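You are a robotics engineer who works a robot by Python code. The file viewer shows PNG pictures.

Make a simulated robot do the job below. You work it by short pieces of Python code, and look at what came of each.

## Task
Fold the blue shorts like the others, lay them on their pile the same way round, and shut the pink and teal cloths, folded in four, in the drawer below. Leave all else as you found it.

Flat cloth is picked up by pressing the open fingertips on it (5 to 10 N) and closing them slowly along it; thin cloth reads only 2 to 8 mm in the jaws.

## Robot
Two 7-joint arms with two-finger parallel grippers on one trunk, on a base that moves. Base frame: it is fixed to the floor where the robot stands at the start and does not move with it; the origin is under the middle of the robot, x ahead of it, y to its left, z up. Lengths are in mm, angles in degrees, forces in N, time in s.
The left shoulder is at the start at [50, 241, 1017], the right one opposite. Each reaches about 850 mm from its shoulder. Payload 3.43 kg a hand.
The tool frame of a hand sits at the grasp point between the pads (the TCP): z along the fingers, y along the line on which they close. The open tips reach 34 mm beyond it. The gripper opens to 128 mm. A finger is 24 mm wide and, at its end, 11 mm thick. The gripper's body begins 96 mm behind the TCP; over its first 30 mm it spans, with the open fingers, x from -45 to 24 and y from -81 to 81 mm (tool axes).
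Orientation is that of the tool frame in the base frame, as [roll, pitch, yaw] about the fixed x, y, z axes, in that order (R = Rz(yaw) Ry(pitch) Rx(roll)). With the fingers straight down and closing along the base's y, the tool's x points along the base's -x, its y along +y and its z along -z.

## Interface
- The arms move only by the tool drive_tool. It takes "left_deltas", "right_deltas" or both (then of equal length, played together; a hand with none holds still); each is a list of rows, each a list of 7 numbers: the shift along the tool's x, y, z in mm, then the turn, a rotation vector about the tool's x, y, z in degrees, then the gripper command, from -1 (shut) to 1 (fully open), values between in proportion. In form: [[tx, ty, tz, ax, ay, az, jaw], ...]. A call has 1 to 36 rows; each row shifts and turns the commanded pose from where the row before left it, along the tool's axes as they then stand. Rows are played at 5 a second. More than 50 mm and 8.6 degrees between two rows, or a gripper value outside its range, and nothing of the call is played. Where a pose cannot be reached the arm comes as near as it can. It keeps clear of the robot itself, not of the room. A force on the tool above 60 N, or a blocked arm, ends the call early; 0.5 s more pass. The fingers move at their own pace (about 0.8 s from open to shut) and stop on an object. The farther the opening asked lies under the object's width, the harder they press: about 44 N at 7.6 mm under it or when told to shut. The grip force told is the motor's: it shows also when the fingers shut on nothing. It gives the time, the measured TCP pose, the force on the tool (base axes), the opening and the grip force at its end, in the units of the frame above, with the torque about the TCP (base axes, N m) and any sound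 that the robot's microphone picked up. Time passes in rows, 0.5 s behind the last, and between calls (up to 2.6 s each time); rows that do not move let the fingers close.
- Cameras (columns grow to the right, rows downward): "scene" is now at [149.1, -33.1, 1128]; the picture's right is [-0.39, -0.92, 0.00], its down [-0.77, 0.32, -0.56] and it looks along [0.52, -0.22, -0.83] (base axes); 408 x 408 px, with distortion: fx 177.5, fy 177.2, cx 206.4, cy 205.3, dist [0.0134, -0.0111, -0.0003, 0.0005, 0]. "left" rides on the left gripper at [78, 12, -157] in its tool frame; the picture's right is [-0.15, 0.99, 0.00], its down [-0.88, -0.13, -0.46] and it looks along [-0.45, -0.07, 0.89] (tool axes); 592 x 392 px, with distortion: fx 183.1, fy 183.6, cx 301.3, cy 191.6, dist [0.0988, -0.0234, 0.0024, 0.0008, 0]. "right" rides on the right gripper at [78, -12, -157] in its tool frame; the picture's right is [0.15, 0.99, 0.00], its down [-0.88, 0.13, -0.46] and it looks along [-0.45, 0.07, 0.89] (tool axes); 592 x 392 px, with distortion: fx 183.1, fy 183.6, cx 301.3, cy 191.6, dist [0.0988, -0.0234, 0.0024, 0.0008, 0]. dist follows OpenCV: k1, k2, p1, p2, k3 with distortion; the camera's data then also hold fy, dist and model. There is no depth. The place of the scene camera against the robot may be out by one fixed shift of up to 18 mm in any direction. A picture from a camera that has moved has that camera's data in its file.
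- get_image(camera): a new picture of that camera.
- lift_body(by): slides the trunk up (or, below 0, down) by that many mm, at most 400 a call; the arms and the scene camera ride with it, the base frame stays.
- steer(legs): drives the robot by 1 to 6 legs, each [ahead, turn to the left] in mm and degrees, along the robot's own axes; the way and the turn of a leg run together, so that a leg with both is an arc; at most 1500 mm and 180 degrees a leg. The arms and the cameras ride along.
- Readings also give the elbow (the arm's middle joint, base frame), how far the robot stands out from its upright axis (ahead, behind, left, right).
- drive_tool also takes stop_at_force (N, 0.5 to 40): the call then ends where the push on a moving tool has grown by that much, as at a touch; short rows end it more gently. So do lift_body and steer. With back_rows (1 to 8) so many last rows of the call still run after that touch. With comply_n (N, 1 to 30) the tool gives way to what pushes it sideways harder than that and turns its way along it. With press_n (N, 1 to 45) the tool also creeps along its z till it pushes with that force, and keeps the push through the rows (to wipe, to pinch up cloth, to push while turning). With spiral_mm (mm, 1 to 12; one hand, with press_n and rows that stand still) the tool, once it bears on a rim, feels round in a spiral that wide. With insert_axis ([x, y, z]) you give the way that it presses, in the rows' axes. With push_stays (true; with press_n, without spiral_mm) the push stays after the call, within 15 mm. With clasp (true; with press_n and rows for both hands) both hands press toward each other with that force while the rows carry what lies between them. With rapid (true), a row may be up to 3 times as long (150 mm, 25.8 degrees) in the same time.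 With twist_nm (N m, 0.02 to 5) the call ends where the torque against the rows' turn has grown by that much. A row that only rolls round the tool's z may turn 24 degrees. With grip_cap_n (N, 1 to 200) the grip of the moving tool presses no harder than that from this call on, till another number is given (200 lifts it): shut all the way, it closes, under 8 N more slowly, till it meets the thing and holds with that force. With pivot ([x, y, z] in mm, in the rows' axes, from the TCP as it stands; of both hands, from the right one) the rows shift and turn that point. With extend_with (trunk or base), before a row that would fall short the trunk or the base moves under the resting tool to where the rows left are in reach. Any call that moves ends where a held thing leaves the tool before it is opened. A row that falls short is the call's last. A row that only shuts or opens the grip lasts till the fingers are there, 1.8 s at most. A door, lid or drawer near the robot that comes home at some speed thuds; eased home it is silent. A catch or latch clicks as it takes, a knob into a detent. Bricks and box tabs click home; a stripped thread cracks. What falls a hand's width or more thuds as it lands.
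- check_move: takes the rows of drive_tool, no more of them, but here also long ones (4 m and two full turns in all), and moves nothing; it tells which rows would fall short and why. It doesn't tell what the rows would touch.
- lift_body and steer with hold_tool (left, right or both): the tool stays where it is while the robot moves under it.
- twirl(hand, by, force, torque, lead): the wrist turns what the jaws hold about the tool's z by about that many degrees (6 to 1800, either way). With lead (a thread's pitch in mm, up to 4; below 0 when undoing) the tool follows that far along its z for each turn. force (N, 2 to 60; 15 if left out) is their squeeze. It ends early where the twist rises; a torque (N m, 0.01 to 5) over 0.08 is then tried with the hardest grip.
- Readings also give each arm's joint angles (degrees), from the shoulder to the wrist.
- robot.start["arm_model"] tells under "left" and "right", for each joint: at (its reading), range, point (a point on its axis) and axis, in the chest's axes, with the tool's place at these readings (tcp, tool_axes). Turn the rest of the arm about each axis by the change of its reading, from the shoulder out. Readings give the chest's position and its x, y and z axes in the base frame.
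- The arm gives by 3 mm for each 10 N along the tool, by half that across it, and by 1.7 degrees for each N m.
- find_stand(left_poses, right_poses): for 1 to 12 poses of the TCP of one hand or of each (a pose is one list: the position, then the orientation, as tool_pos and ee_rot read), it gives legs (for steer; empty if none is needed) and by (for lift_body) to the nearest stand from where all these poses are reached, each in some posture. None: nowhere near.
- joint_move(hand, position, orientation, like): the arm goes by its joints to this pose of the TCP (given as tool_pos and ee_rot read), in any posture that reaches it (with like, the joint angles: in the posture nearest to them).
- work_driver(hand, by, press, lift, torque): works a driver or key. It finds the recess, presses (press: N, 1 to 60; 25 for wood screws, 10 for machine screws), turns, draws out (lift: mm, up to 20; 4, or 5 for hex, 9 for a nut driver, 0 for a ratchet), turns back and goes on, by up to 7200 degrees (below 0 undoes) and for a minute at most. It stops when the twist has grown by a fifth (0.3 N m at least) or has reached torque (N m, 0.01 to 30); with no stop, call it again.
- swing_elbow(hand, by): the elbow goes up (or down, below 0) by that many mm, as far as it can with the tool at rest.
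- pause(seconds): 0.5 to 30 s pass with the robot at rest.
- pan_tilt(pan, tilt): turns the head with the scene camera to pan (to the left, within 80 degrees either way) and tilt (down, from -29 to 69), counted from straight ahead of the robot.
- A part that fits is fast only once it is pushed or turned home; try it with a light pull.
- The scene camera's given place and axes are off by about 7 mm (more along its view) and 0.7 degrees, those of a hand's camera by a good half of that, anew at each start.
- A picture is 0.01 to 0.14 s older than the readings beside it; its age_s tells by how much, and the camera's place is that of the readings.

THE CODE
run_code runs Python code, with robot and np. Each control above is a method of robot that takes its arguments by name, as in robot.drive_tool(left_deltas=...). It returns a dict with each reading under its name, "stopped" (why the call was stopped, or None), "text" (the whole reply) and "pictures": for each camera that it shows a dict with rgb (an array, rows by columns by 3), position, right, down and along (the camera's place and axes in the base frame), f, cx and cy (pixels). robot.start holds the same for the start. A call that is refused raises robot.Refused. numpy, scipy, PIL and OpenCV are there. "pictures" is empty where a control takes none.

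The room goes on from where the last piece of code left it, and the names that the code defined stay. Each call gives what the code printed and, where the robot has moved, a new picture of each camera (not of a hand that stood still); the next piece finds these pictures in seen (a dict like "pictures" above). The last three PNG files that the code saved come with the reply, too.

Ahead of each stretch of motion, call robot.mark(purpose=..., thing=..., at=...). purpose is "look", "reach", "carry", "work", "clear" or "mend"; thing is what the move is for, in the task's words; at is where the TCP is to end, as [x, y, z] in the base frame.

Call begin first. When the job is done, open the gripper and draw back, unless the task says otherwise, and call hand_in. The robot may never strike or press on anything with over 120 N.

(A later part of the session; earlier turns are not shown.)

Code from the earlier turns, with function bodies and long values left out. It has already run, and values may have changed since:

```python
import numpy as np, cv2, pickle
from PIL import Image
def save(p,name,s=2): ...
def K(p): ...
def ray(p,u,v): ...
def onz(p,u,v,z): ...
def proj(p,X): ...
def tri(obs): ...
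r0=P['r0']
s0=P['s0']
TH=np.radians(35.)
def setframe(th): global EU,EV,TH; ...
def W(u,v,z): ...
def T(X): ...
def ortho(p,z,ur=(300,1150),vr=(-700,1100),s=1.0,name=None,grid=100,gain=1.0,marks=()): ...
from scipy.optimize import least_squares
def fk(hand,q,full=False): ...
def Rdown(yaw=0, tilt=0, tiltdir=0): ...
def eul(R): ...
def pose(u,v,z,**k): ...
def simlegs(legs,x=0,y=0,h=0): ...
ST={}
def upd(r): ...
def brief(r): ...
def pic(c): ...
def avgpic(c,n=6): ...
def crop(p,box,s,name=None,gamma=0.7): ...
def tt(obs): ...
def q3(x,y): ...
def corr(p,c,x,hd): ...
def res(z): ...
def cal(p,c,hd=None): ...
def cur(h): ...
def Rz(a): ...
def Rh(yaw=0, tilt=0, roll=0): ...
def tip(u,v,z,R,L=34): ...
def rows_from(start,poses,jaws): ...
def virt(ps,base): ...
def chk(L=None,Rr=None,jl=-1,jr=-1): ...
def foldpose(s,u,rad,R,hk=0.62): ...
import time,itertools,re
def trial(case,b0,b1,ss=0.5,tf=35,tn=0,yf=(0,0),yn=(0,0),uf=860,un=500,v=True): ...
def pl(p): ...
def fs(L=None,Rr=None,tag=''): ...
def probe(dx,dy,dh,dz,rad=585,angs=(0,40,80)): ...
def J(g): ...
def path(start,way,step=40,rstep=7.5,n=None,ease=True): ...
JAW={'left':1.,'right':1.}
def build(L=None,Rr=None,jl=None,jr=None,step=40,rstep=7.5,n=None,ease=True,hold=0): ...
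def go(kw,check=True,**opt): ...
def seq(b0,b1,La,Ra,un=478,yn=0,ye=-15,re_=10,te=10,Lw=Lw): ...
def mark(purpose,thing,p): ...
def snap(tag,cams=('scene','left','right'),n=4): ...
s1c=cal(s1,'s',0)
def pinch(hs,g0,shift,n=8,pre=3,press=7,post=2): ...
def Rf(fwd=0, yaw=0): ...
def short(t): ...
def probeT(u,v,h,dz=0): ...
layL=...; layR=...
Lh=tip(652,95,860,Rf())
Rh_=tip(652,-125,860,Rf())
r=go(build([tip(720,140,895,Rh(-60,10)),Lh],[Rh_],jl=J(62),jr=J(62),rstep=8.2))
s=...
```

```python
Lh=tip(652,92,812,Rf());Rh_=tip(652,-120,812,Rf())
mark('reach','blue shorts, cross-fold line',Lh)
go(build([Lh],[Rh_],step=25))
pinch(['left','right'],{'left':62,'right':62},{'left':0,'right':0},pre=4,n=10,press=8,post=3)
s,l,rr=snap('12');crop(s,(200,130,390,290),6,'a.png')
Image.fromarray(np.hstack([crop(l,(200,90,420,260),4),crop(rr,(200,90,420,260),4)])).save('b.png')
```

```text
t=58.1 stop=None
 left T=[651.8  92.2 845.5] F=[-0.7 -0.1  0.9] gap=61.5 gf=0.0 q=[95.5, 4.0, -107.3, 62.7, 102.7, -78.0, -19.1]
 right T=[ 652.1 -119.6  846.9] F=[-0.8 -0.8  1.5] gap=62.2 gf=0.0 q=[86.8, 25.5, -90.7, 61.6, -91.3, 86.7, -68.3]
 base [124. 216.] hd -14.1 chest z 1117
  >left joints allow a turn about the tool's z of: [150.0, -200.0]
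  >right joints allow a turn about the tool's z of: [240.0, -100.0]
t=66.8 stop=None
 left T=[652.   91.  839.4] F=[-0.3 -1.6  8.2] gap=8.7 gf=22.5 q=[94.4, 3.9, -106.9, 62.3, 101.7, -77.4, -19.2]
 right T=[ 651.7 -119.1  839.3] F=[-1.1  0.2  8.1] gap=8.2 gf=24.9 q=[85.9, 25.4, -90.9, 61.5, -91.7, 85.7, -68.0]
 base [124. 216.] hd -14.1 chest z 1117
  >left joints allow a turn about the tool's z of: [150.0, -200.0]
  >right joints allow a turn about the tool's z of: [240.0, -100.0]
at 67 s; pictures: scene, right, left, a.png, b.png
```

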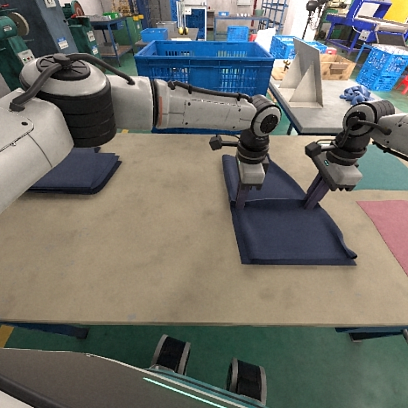

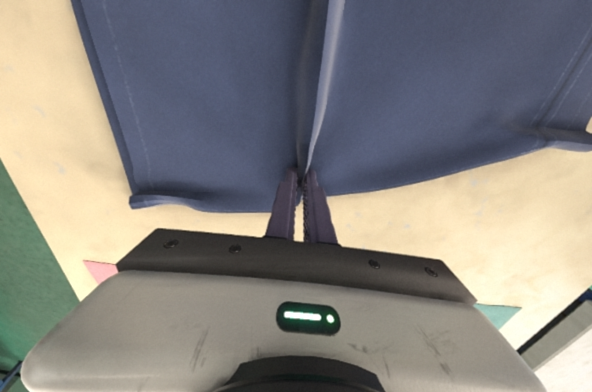

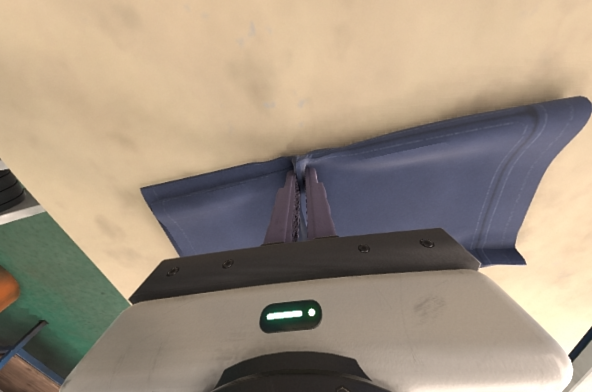

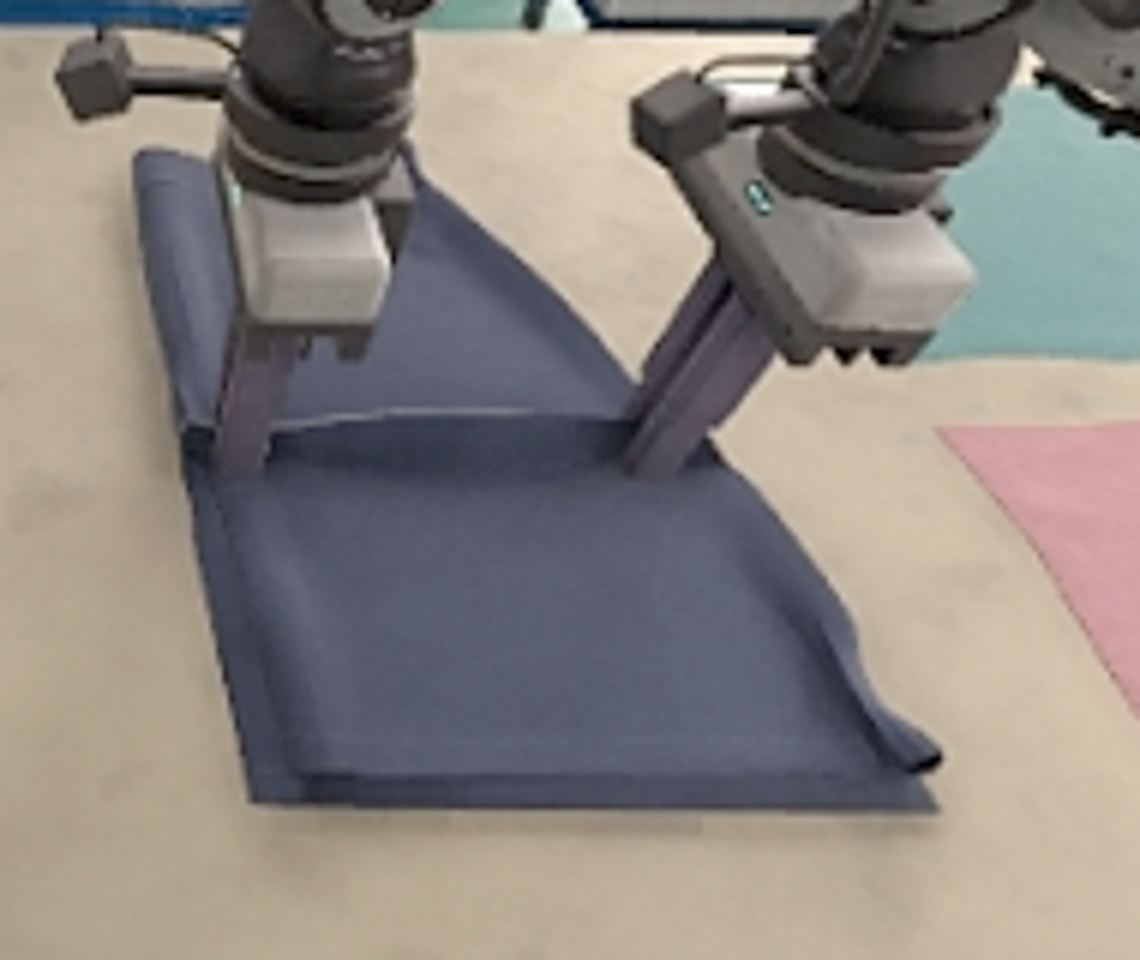

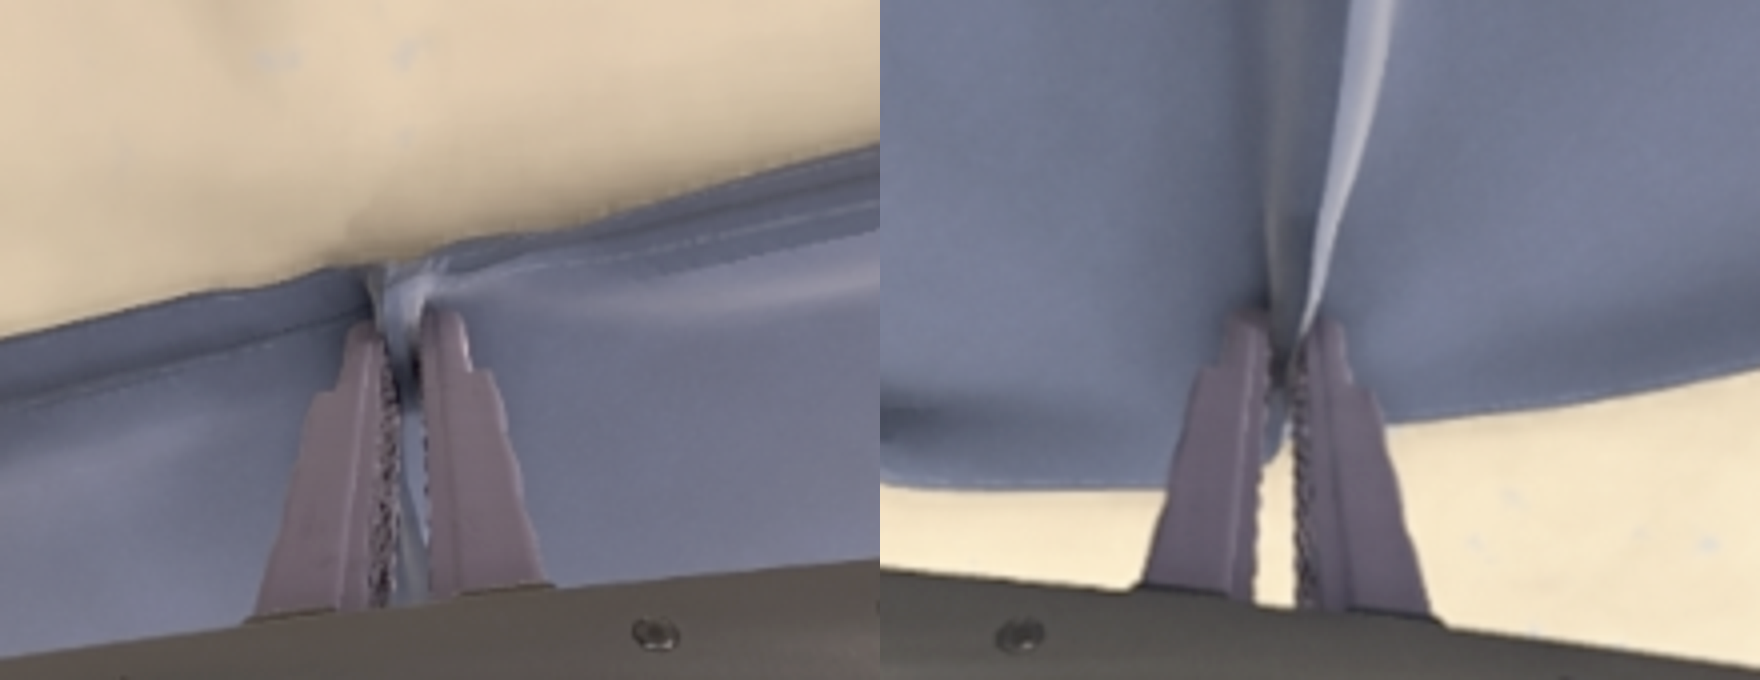

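```python
Lh=tip(652,92,915,Rf());Rh_=tip(652,-120,915,Rf())
mark('carry','blue shorts',tip(640,92,1120,Rf()))
kw=build([Lh],[Rh_],step=22)
for k in kw: kw[k]=[[0,0,0,0,0,0,-1]]*2+kw[k]
go(kw)
s,l,rr=snap('13');crop(s,(200,110,390,290),6,'a.png')
```

```text
t=69.1 stop=None
 left T=[652.   92.5 944.9] F=[-0.7 -4.7 -2.2] gap=7.7 gf=17.6 q=[103.6, 4.3, -101.4, 60.9, 107.4, -88.2, -20.9]
 right T=[ 652.3 -119.3  944.7] F=[-1.5  3.5 -1. ] gap=8.0 gf=24.2 q=[95.5, 25.0, -87.6, 60.7, -87.8, 96.5, -68.3]
 base [124. 216.] hd -14.1 chest z 1118
  >left joints allow a turn about the tool's z of: [150.0, -200.0]
  >right joints allow a turn about the tool's z of: [240.0, -100.0]
at 69 s; pictures: scene, right, left, a.png
```

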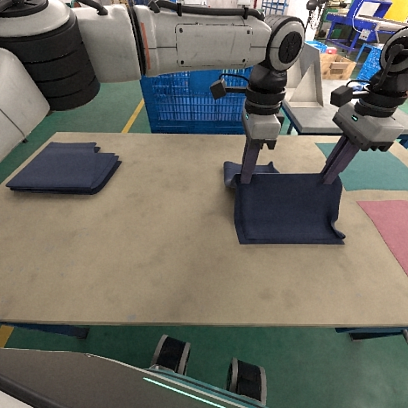

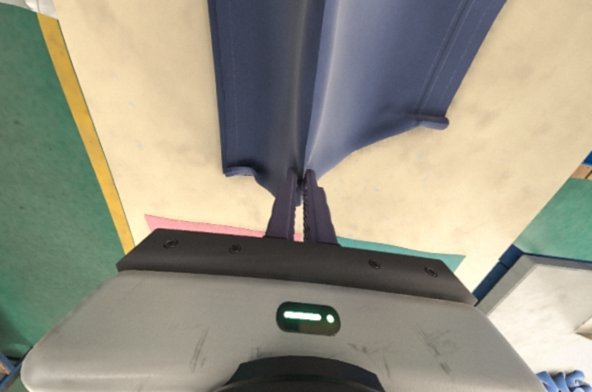

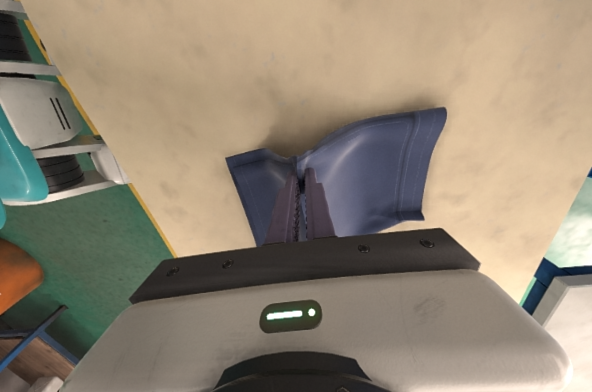

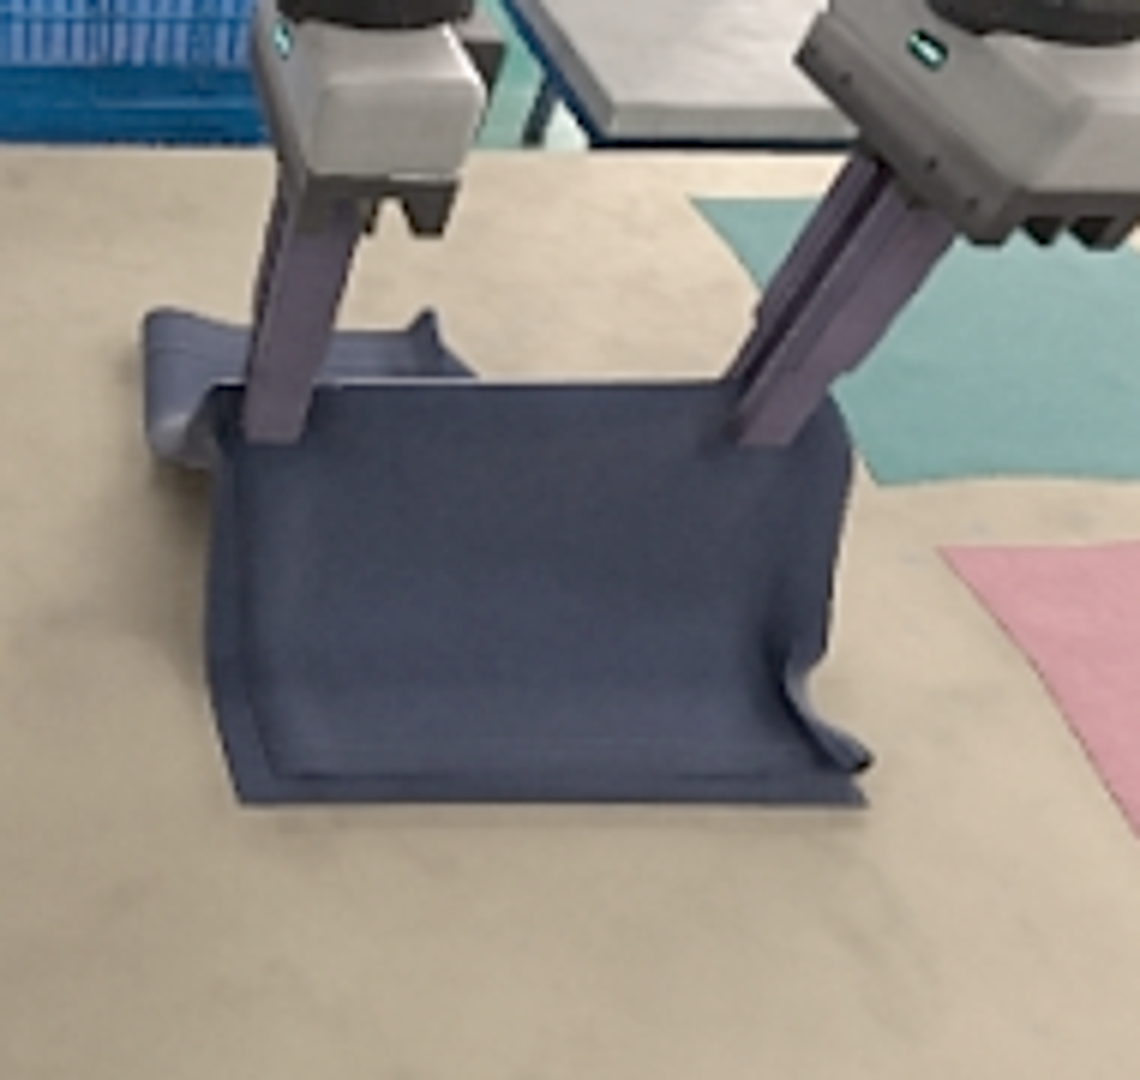

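```python
Lh=tip(650,91,1125,Rf(10));Rh_=tip(650,-119,1125,Rf(10))
r=go(build([Lh],[Rh_],step=28))
def plan_legs(tgt,first,turn_to,Rad):
    b=ST['robot x, y, heading']
    def mk(z):
        h1=b[2]-np.degrees(TH)+first[1]
        return [list(first),[0,float(z[1]-h1)],[float(z[0]),0],[float(Rad*abs(np.radians(z[1]-tgt[2]))),float(tgt[2]-z[1])]]
    def f(z):
        x,y,h=b;h=np.radians(h)
        for a,t in mk(z):
            t=np.radians(t)
            if abs(t)<1e-6: x+=a*np.cos(h);y+=a*np.sin(h)
            else: x+=a/t*(np.sin(h+t)-np.sin(h));y+=-a/t*(np.cos(h+t)-np.cos(h))
            h+=t
        return T([x,y,0])[:2]-tgt[:2]
    return [[round(a,1),round(t,1)] for a,t in mk(least_squares(f,[200,turn_to]).x)]
legs=plan_legs((172,500,10),(-50,30),85,120)
for i in range(1,5): print(legs[i-1],simlegs(legs[:i],*ST['robot x, y, heading']))
s,l,rr=snap('14');save(s,'a.png',3)
```

```text
t=72.3 stop=None
 left T=[ 643.9   91.4 1158.6] F=[-0.8 -3.  -1.5] gap=7.7 gf=18.3 q=[123.9, -1.3, -95.0, 48.5, 110.6, -103.6, -25.3]
 right T=[ 645.2 -118.5 1157.5] F=[-1.8  1.  -0.3] gap=7.8 gf=24.5 q=[116.8, 21.7, -85.4, 51.7, -81.6, 107.4, -72.2]
 base [124. 216.] hd -14.1 chest z 1119
  >left joints allow a turn about the tool's z of: [140.0, -200.0]
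  >right joints allow a turn about the tool's z of: [240.0, -100.0]
[-50, 30] (array([ 74., 215.]), np.float64(15.9))
[0, 74.6] (array([ 74., 215.]), np.float64(90.5))
[165.9, 0] (array([ 73., 381.]), np.float64(90.5))
[168.7, -80.5] (array([172., 500.]), np.float64(10.0))
at 73 s; pictures: scene, right, left, a.png
```

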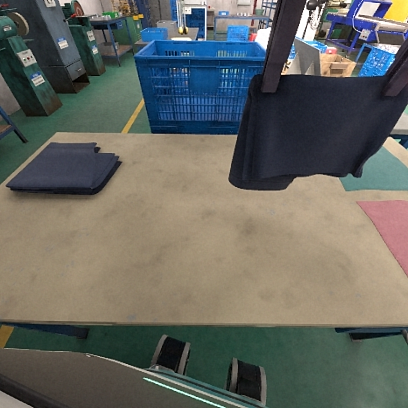

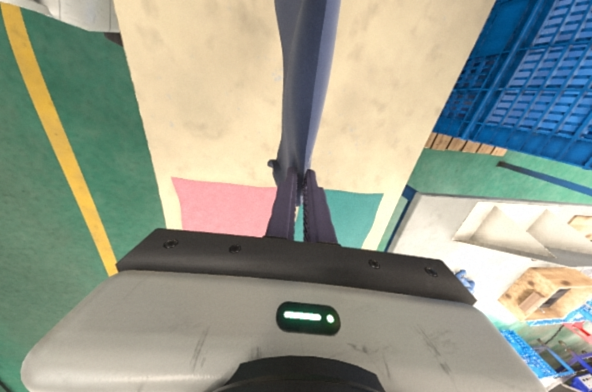

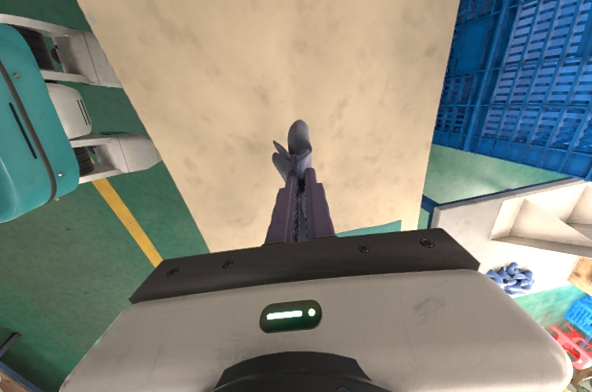

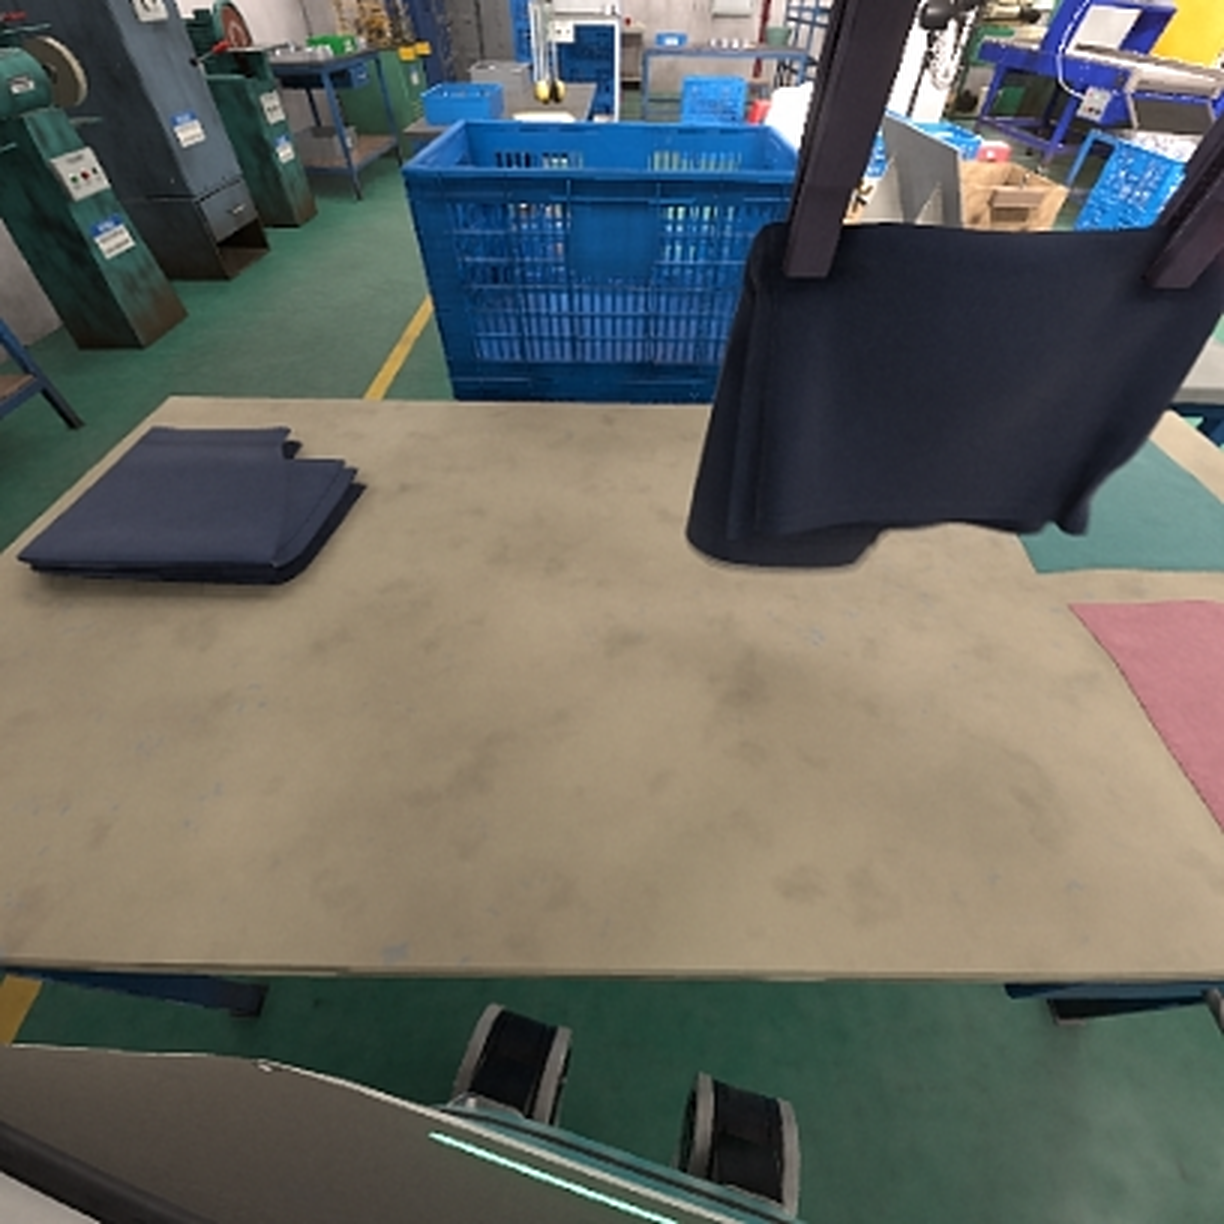

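```python
mark('carry','blue shorts',tip(700,700,1125,Rf(10)))
r=brief(robot.steer(legs=legs))
robot.pan_tilt(pan=12,tilt=38)
s,l,rr=snap('15');save(s,'a.png',3)
```

```text
t=83.1 stop=None
 left T=[ 700.   594.8 1158.7] F=[ 0.7 -1.7 -1.2] gap=7.1 gf=15.9 q=[123.9, -1.2, -94.7, 48.9, 110.1, -103.7, -25.0]
 right T=[ 786.8  403.3 1158.1] F=[-1.7  0.5  0. ] gap=6.6 gf=19.7 q=[116.8, 21.9, -85.4, 52.3, -81.9, 107.2, -71.5]
 base [179. 496.] hd 9.5 chest z 1119
at 84 s; pictures: scene, right, left, a.png
```

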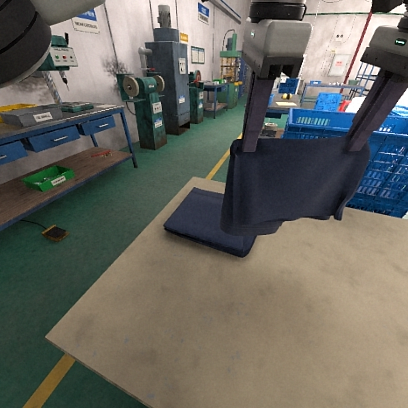

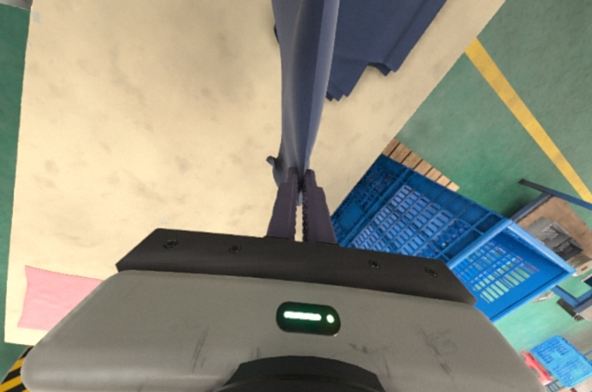

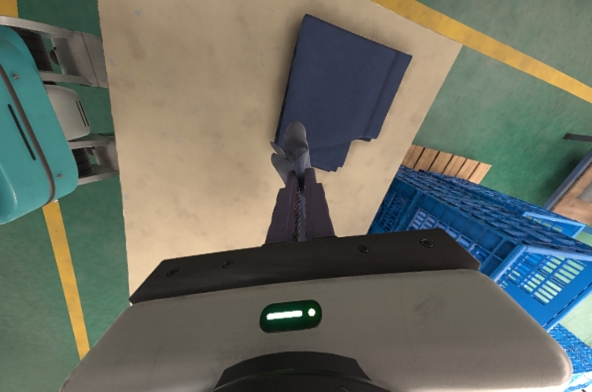

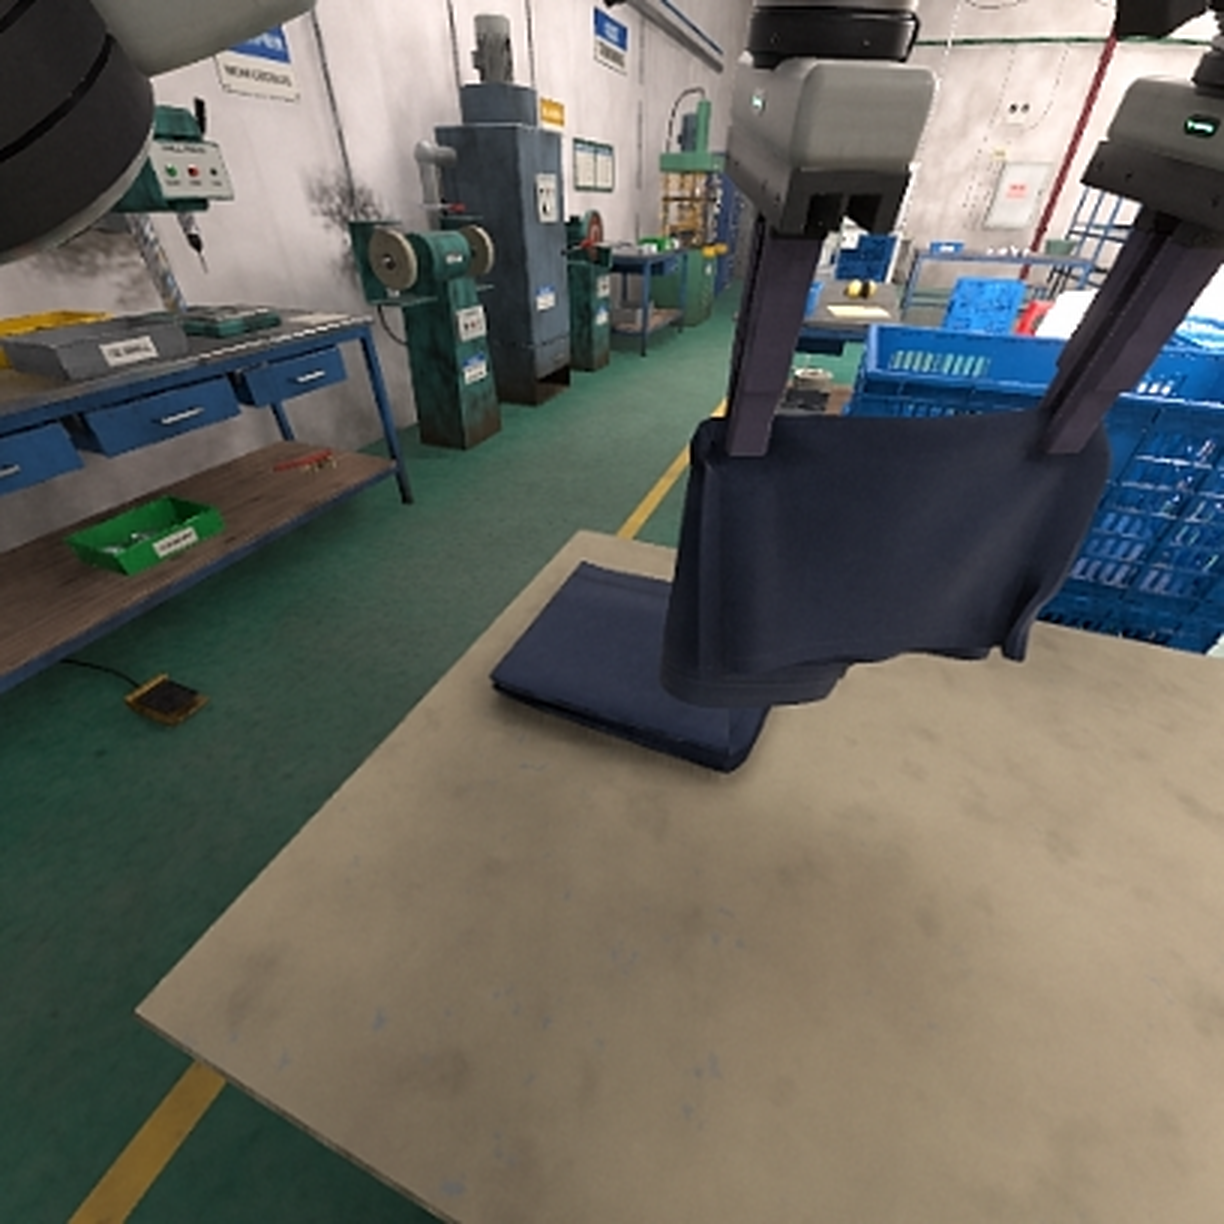

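```python
ortho(l,818,ur=(620,1080),vr=(450,920),s=2,name='a.png',grid=50,gain=1.3)
pL,RL=cur('left');pR,RR=cur('right');tL=pL+RL[:,2]*34;tR=pR+RR[:,2]*34
n=np.cross(tR-tL,[0,0,1]);n/=np.linalg.norm(n);e=(tL-tR)/np.linalg.norm(tL-tR)
print(T(tL),T(tR),T(n))
for nm,px in[('tipL',(747,456)),('tipR',(1062,453)),('top',(790,415)),('topL',(700,422)),('waistL',(662,685)),('waist mid',(760,706)),('waistR',(830,690)),('hem',(760,665)),('hemR',(1022,660))]:
    o,d=ray(s,*q3(*px));X=o+d*((tL-o)@n)/(d@n);print(nm,round((X-tL)@e,1),round(X[2]-tL[2],1))
```

```text
[ 705.50473298  597.19438504 1125.23734933] [ 792.18126791  405.48027001 1124.60674203] [-0.91119943 -0.41196554  0.        ]
tipL -4.9 -12.8
tipR -222.6 -13.4
top -28.2 13.6
topL 28.9 9.7
waistL 38.5 -224.8
waist mid -57.1 -257.2
waistR -119.9 -238.5
hem -47.6 -203.7
hemR -290.1 -207.4
at 84 s; pictures: a.png
```

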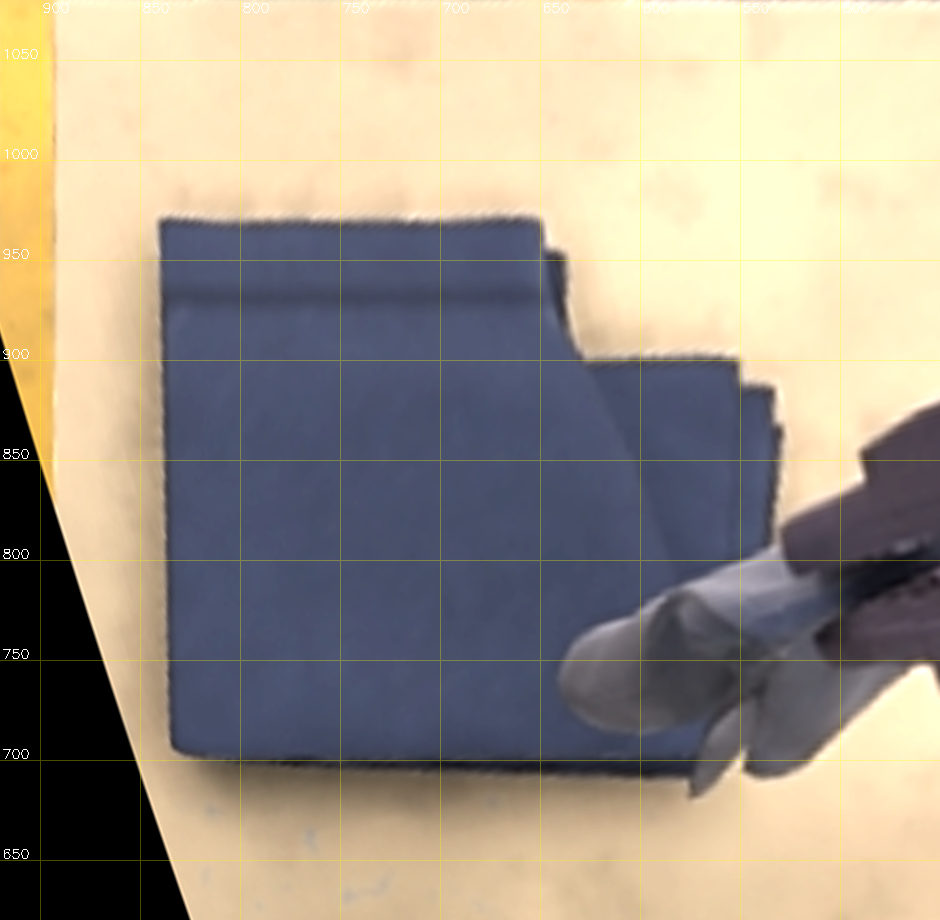

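```python
def pair(u,z,f,vl=802,sep=209): return tip(u,vl,z,Rf(f)),tip(u,vl-sep,z,Rf(f))
lay=[pair(950,1080,50),pair(895,1022,50),pair(830,964,50),pair(765,904,52),pair(712,846,55)]
L0,R0=pair(958,1108,50)
print(short(chk([L0]+[a for a,b in lay],[R0]+[b for a,b in lay])['text']))
mark('carry','blue shorts',lay[-1][0])
r=go(build([L0],[R0],step=28,hold=2))
if r:
    s,l,rr=snap('16');crop(s,(130,90,310,270),6,'a.png');save(l,'b.png',2)
```

```text
every row is in reach
t=87.9 stop=None
 left T=[ 932.2  801.8 1129.4] F=[ 0.4 -2.3 -2.9] gap=7.0 gf=15.7 q=[107.9, 15.0, -95.8, 38.0, 88.7, -54.5, -73.2]
 right T=[ 932.   592.3 1129.8] F=[-1.1 -1.6 -2.4] gap=6.3 gf=17.3 q=[108.6, -10.6, -96.6, 25.8, -110.0, 67.8, -39.7]
 base [179. 496.] hd 9.5 chest z 1119
  >left joints allow a turn about the tool's z of: [90.0, -240.0]
  >right joints allow a turn about the tool's z of: [210.0, -130.0]
at 89 s; pictures: scene, right, left, a.png, b.png
```

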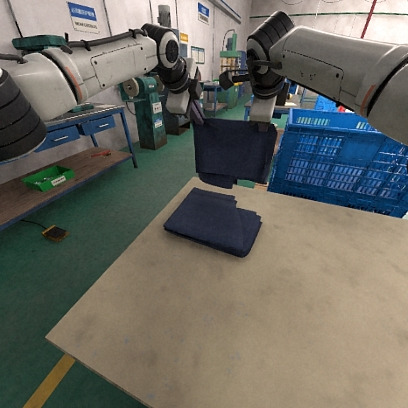

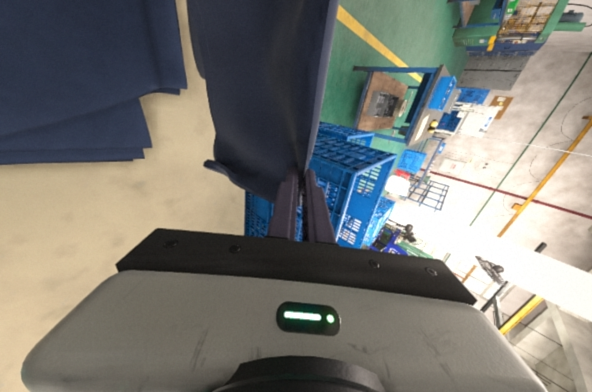

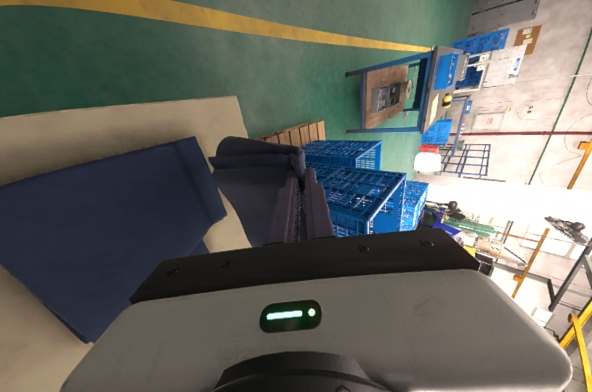

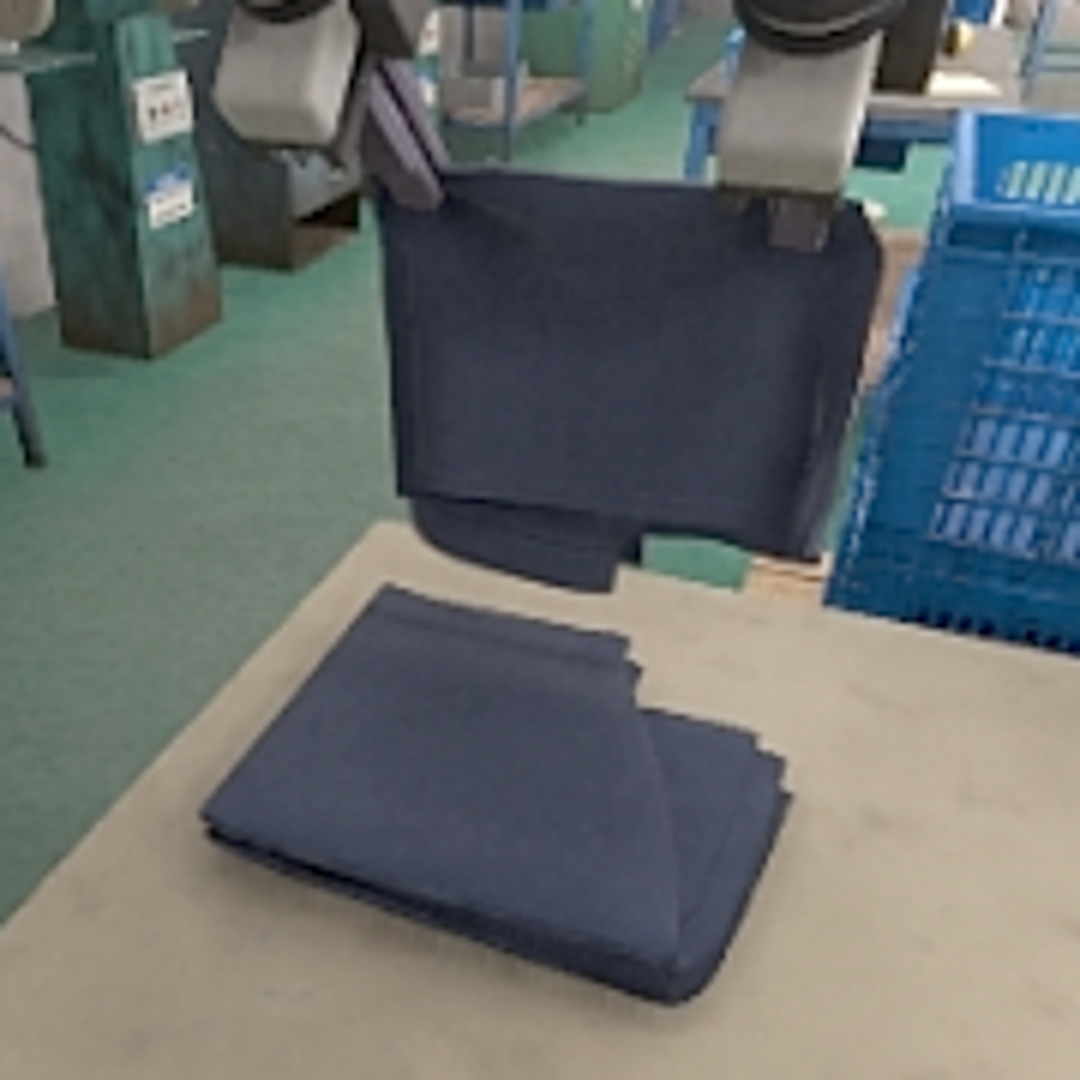

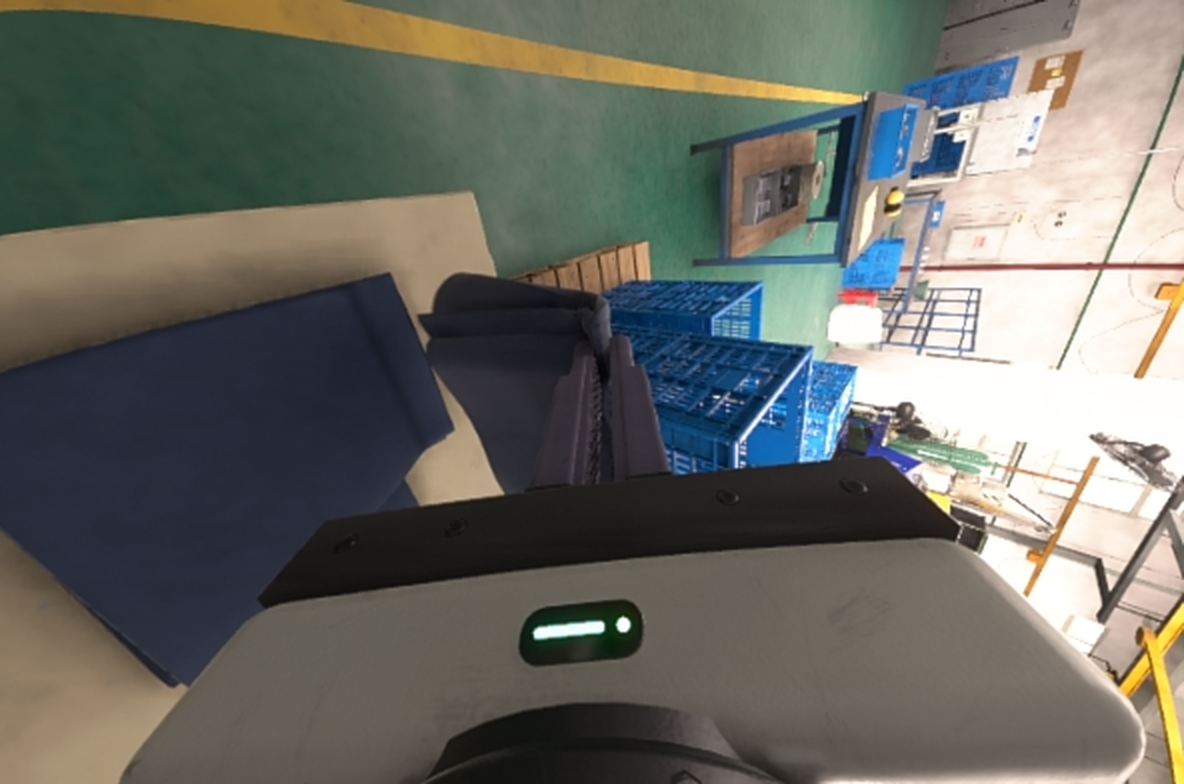

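```python
def c6(x,y,x0=130,y0=90,s=6): return (x0+(x+.5)/s-.5,y0+(y+.5)/s-.5)
print('hem inner',tt([(s,*c6(398,495)),(l,209.5,157.3)]))
print('hem outer',tt([(s,*c6(818,556)),(rr,204,165)]))
print('waist side',tt([(s,*c6(612,592)),(rr,203,77)]))
print('waist fold',tt([(s,*c6(414,520)),(l,226,137)]))
for z in(850,860): print(T(onz(l,226,137,z)),T(onz(l,217,150,z)),T(onz(l,246,139,z)))
```

```text
hem inner (array([944.9, 813.7, 913.6]), [[0.8, -0.4], [-2.3, -1.3]])
hem outer (array([935.8, 546.5, 928.4]), [[-0.3, 0.1], [0.4, 0.5]])
waist side (array([988.6, 671.4, 843.5]), [[0.7, -0.0], [-0.8, -2.0]])
waist fold (array([1012.6,  831.1,  857.6]), [[0.9, -0.5], [-2.2, -1.5]])
[1020.01671007  826.39118473  850.        ] [992.13722687 806.53596091 850.        ] [1065.34504959  811.69239063  850.        ]
[1014.85329611  827.76063097  860.        ] [987.68872746 808.41455534 860.        ] [1059.01927945  813.43875856  860.        ]
at 89 s; pictures: none, as the robot has not moved
```

```python
lay=[pair(946,1076,50,805),pair(914,1016,50,805),pair(848,957,50,805),pair(775,900,52,805),pair(713,848,55,805)]
mark('carry','blue shorts',lay[-1][0])
r=go(build([a for a,b in lay],[b for a,b in lay],step=20))
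if r:
    s,l,rr=snap('17');crop(s,(130,130,310,290),6,'a.png');save(l,'b.png',2);save(rr,'c.png',2)
```

```text
t=94.3 stop=None
 left T=[685.6 806.  867.9] F=[ 1.2 -4.   0.5] gap=7.0 gf=15.6 q=[88.3, 59.4, -111.6, 121.7, 16.9, -50.9, -3.7]
 right T=[685.5 596.8 867.9] F=[-0.2 -1.1  0.5] gap=6.3 gf=17.5 q=[94.7, -0.1, -115.5, 102.2, -140.4, 90.8, 33.1]
 base [179. 496.] hd 9.5 chest z 1119
  >left joints allow a turn about the tool's z of: [190.0, -270.0]
  >right joints allow a turn about the tool's z of: [160.0, -120.0]
at 94 s; pictures: scene, right, left, a.png, b.png, c.png
```

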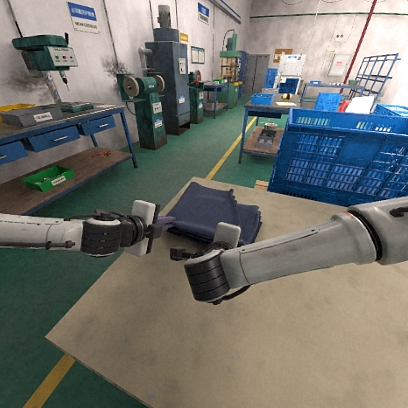

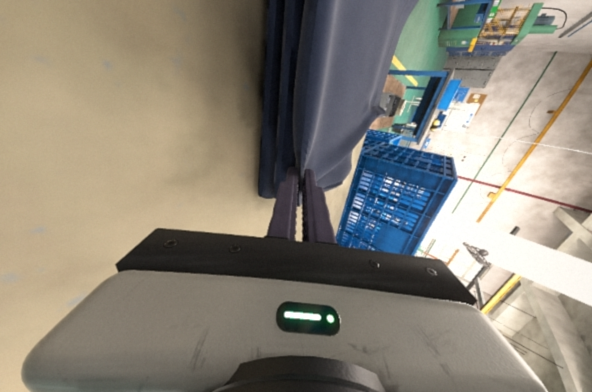

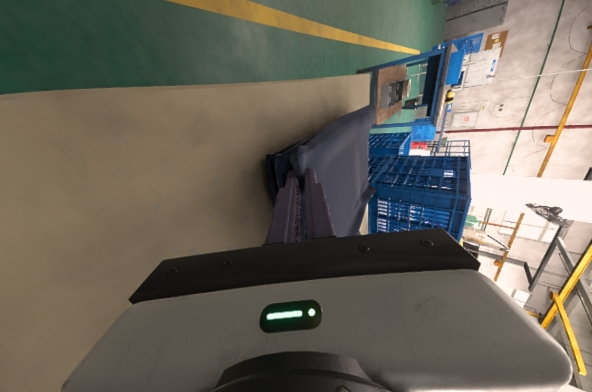

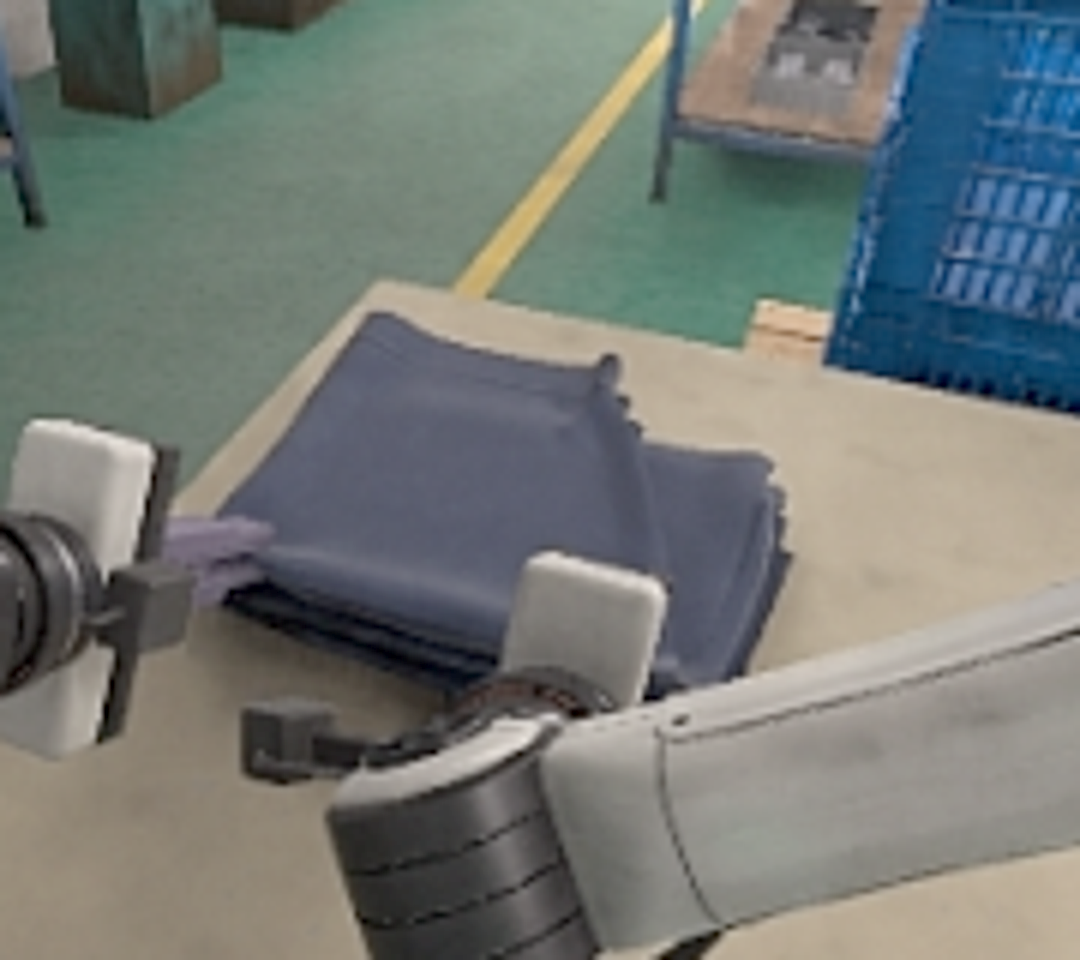

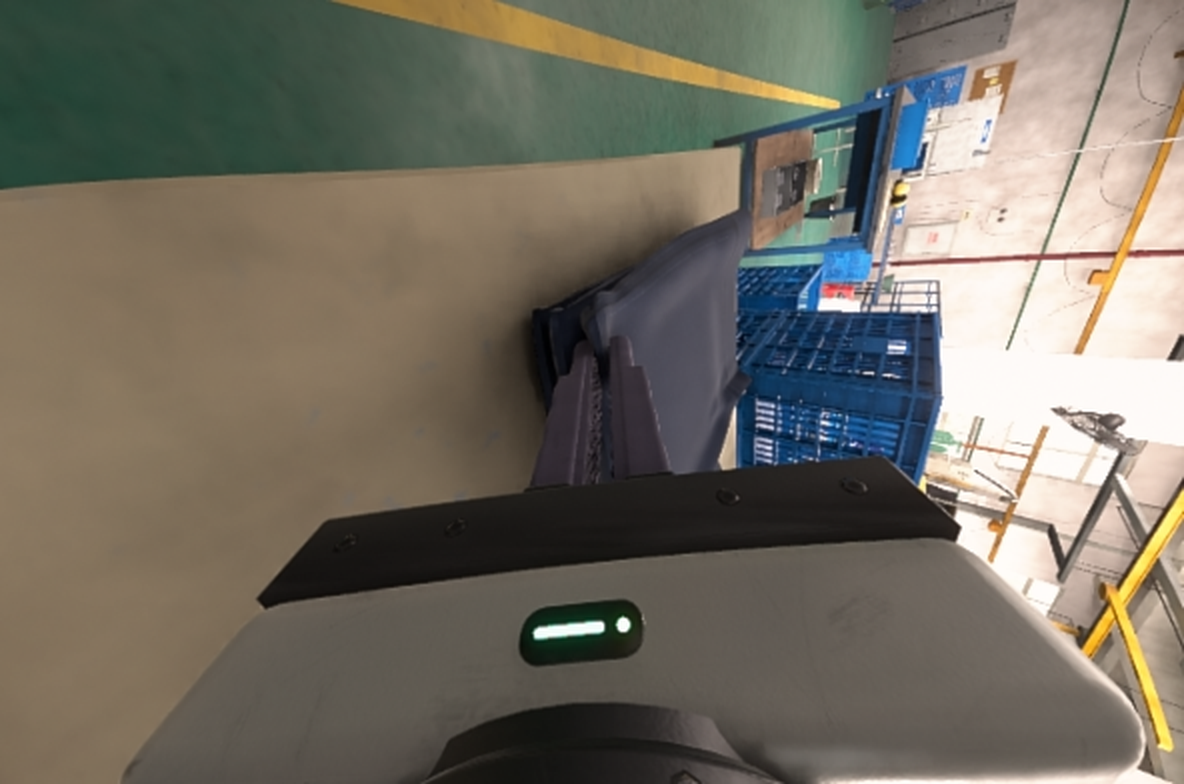

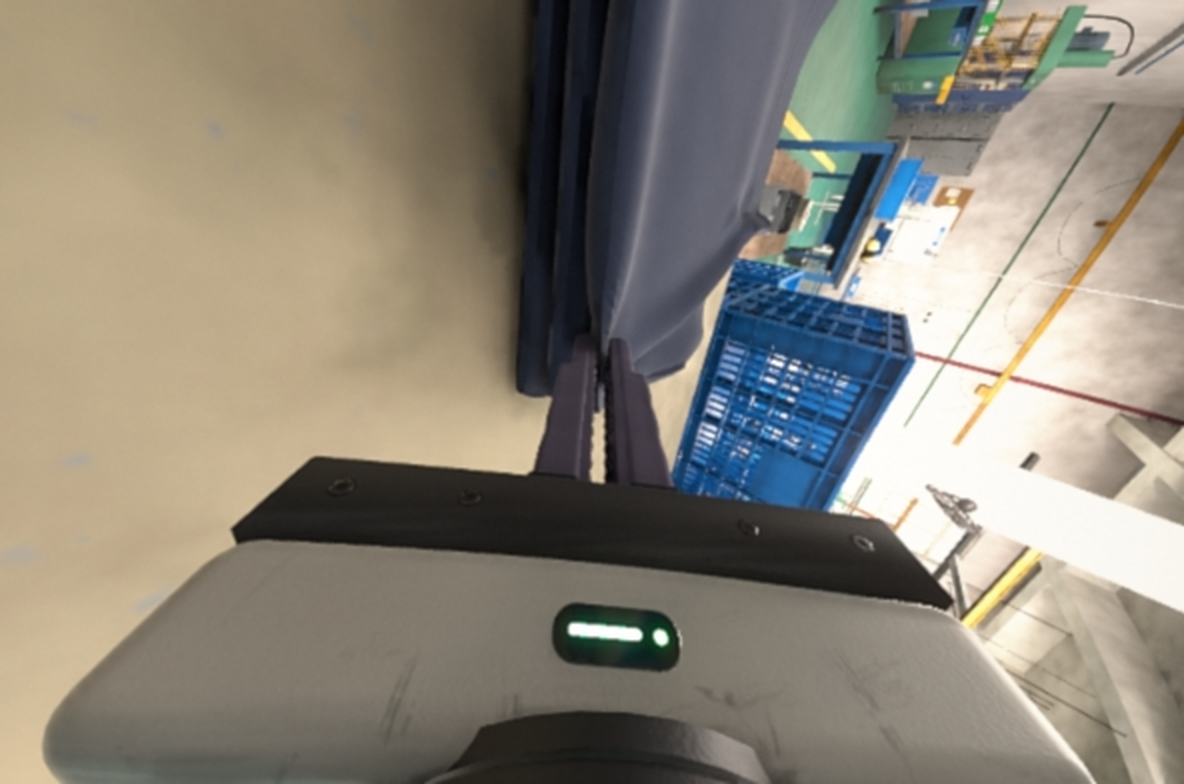

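```python
JAW['left']=JAW['right']=J(22)
Lp=[tip(665,805,853,Rf(55)),tip(640,770,900,Rh(-70,5,40)),tip(700,700,1000,Rh(-10,18,5))]
Rp=[tip(665,596,853,Rf(55)),tip(630,540,900,Rh(-70,0,40)),tip(640,360,980,Rh(-10,5,5))]
kw=build(Lp,Rp,step=35,rstep=8)
for k in kw: kw[k]=[[0,0,0,0,0,0,J(22)]]*3+kw[k]
print(len(kw['left_deltas']))
mark('clear','blue shorts',Lp[-1])
r=go(kw)
if r:
    s,l,rr=snap('18');crop(s,(130,130,310,290),6,'a.png');save(l,'b.png',3)
    ortho(l,832,ur=(620,1080),vr=(450,920),s=2,name='c.png',grid=50,gain=1.3)
```

```text
20
t=99.4 stop=None
 left T=[ 688.6  699.5 1032.3] F=[-0.6 -0.5  0.2] gap=21.9 gf=0.0 q=[102.8, 29.2, -82.3, 92.5, 85.6, -94.0, 44.1]
 right T=[ 636.1  357.7 1014. ] F=[-2.6  1.3  1.1] gap=22.3 gf=0.1 q=[121.2, 51.6, -103.4, 111.9, -72.2, 87.9, -101.9]
 base [179. 496.] hd 9.5 chest z 1118
  >left joints allow a turn about the tool's z of: [210.0, -130.0]
  >right joints allow a turn about the tool's z of: [290.0, -70.0]
at 99 s; pictures: scene, right, left, a.png, b.png, c.png
```

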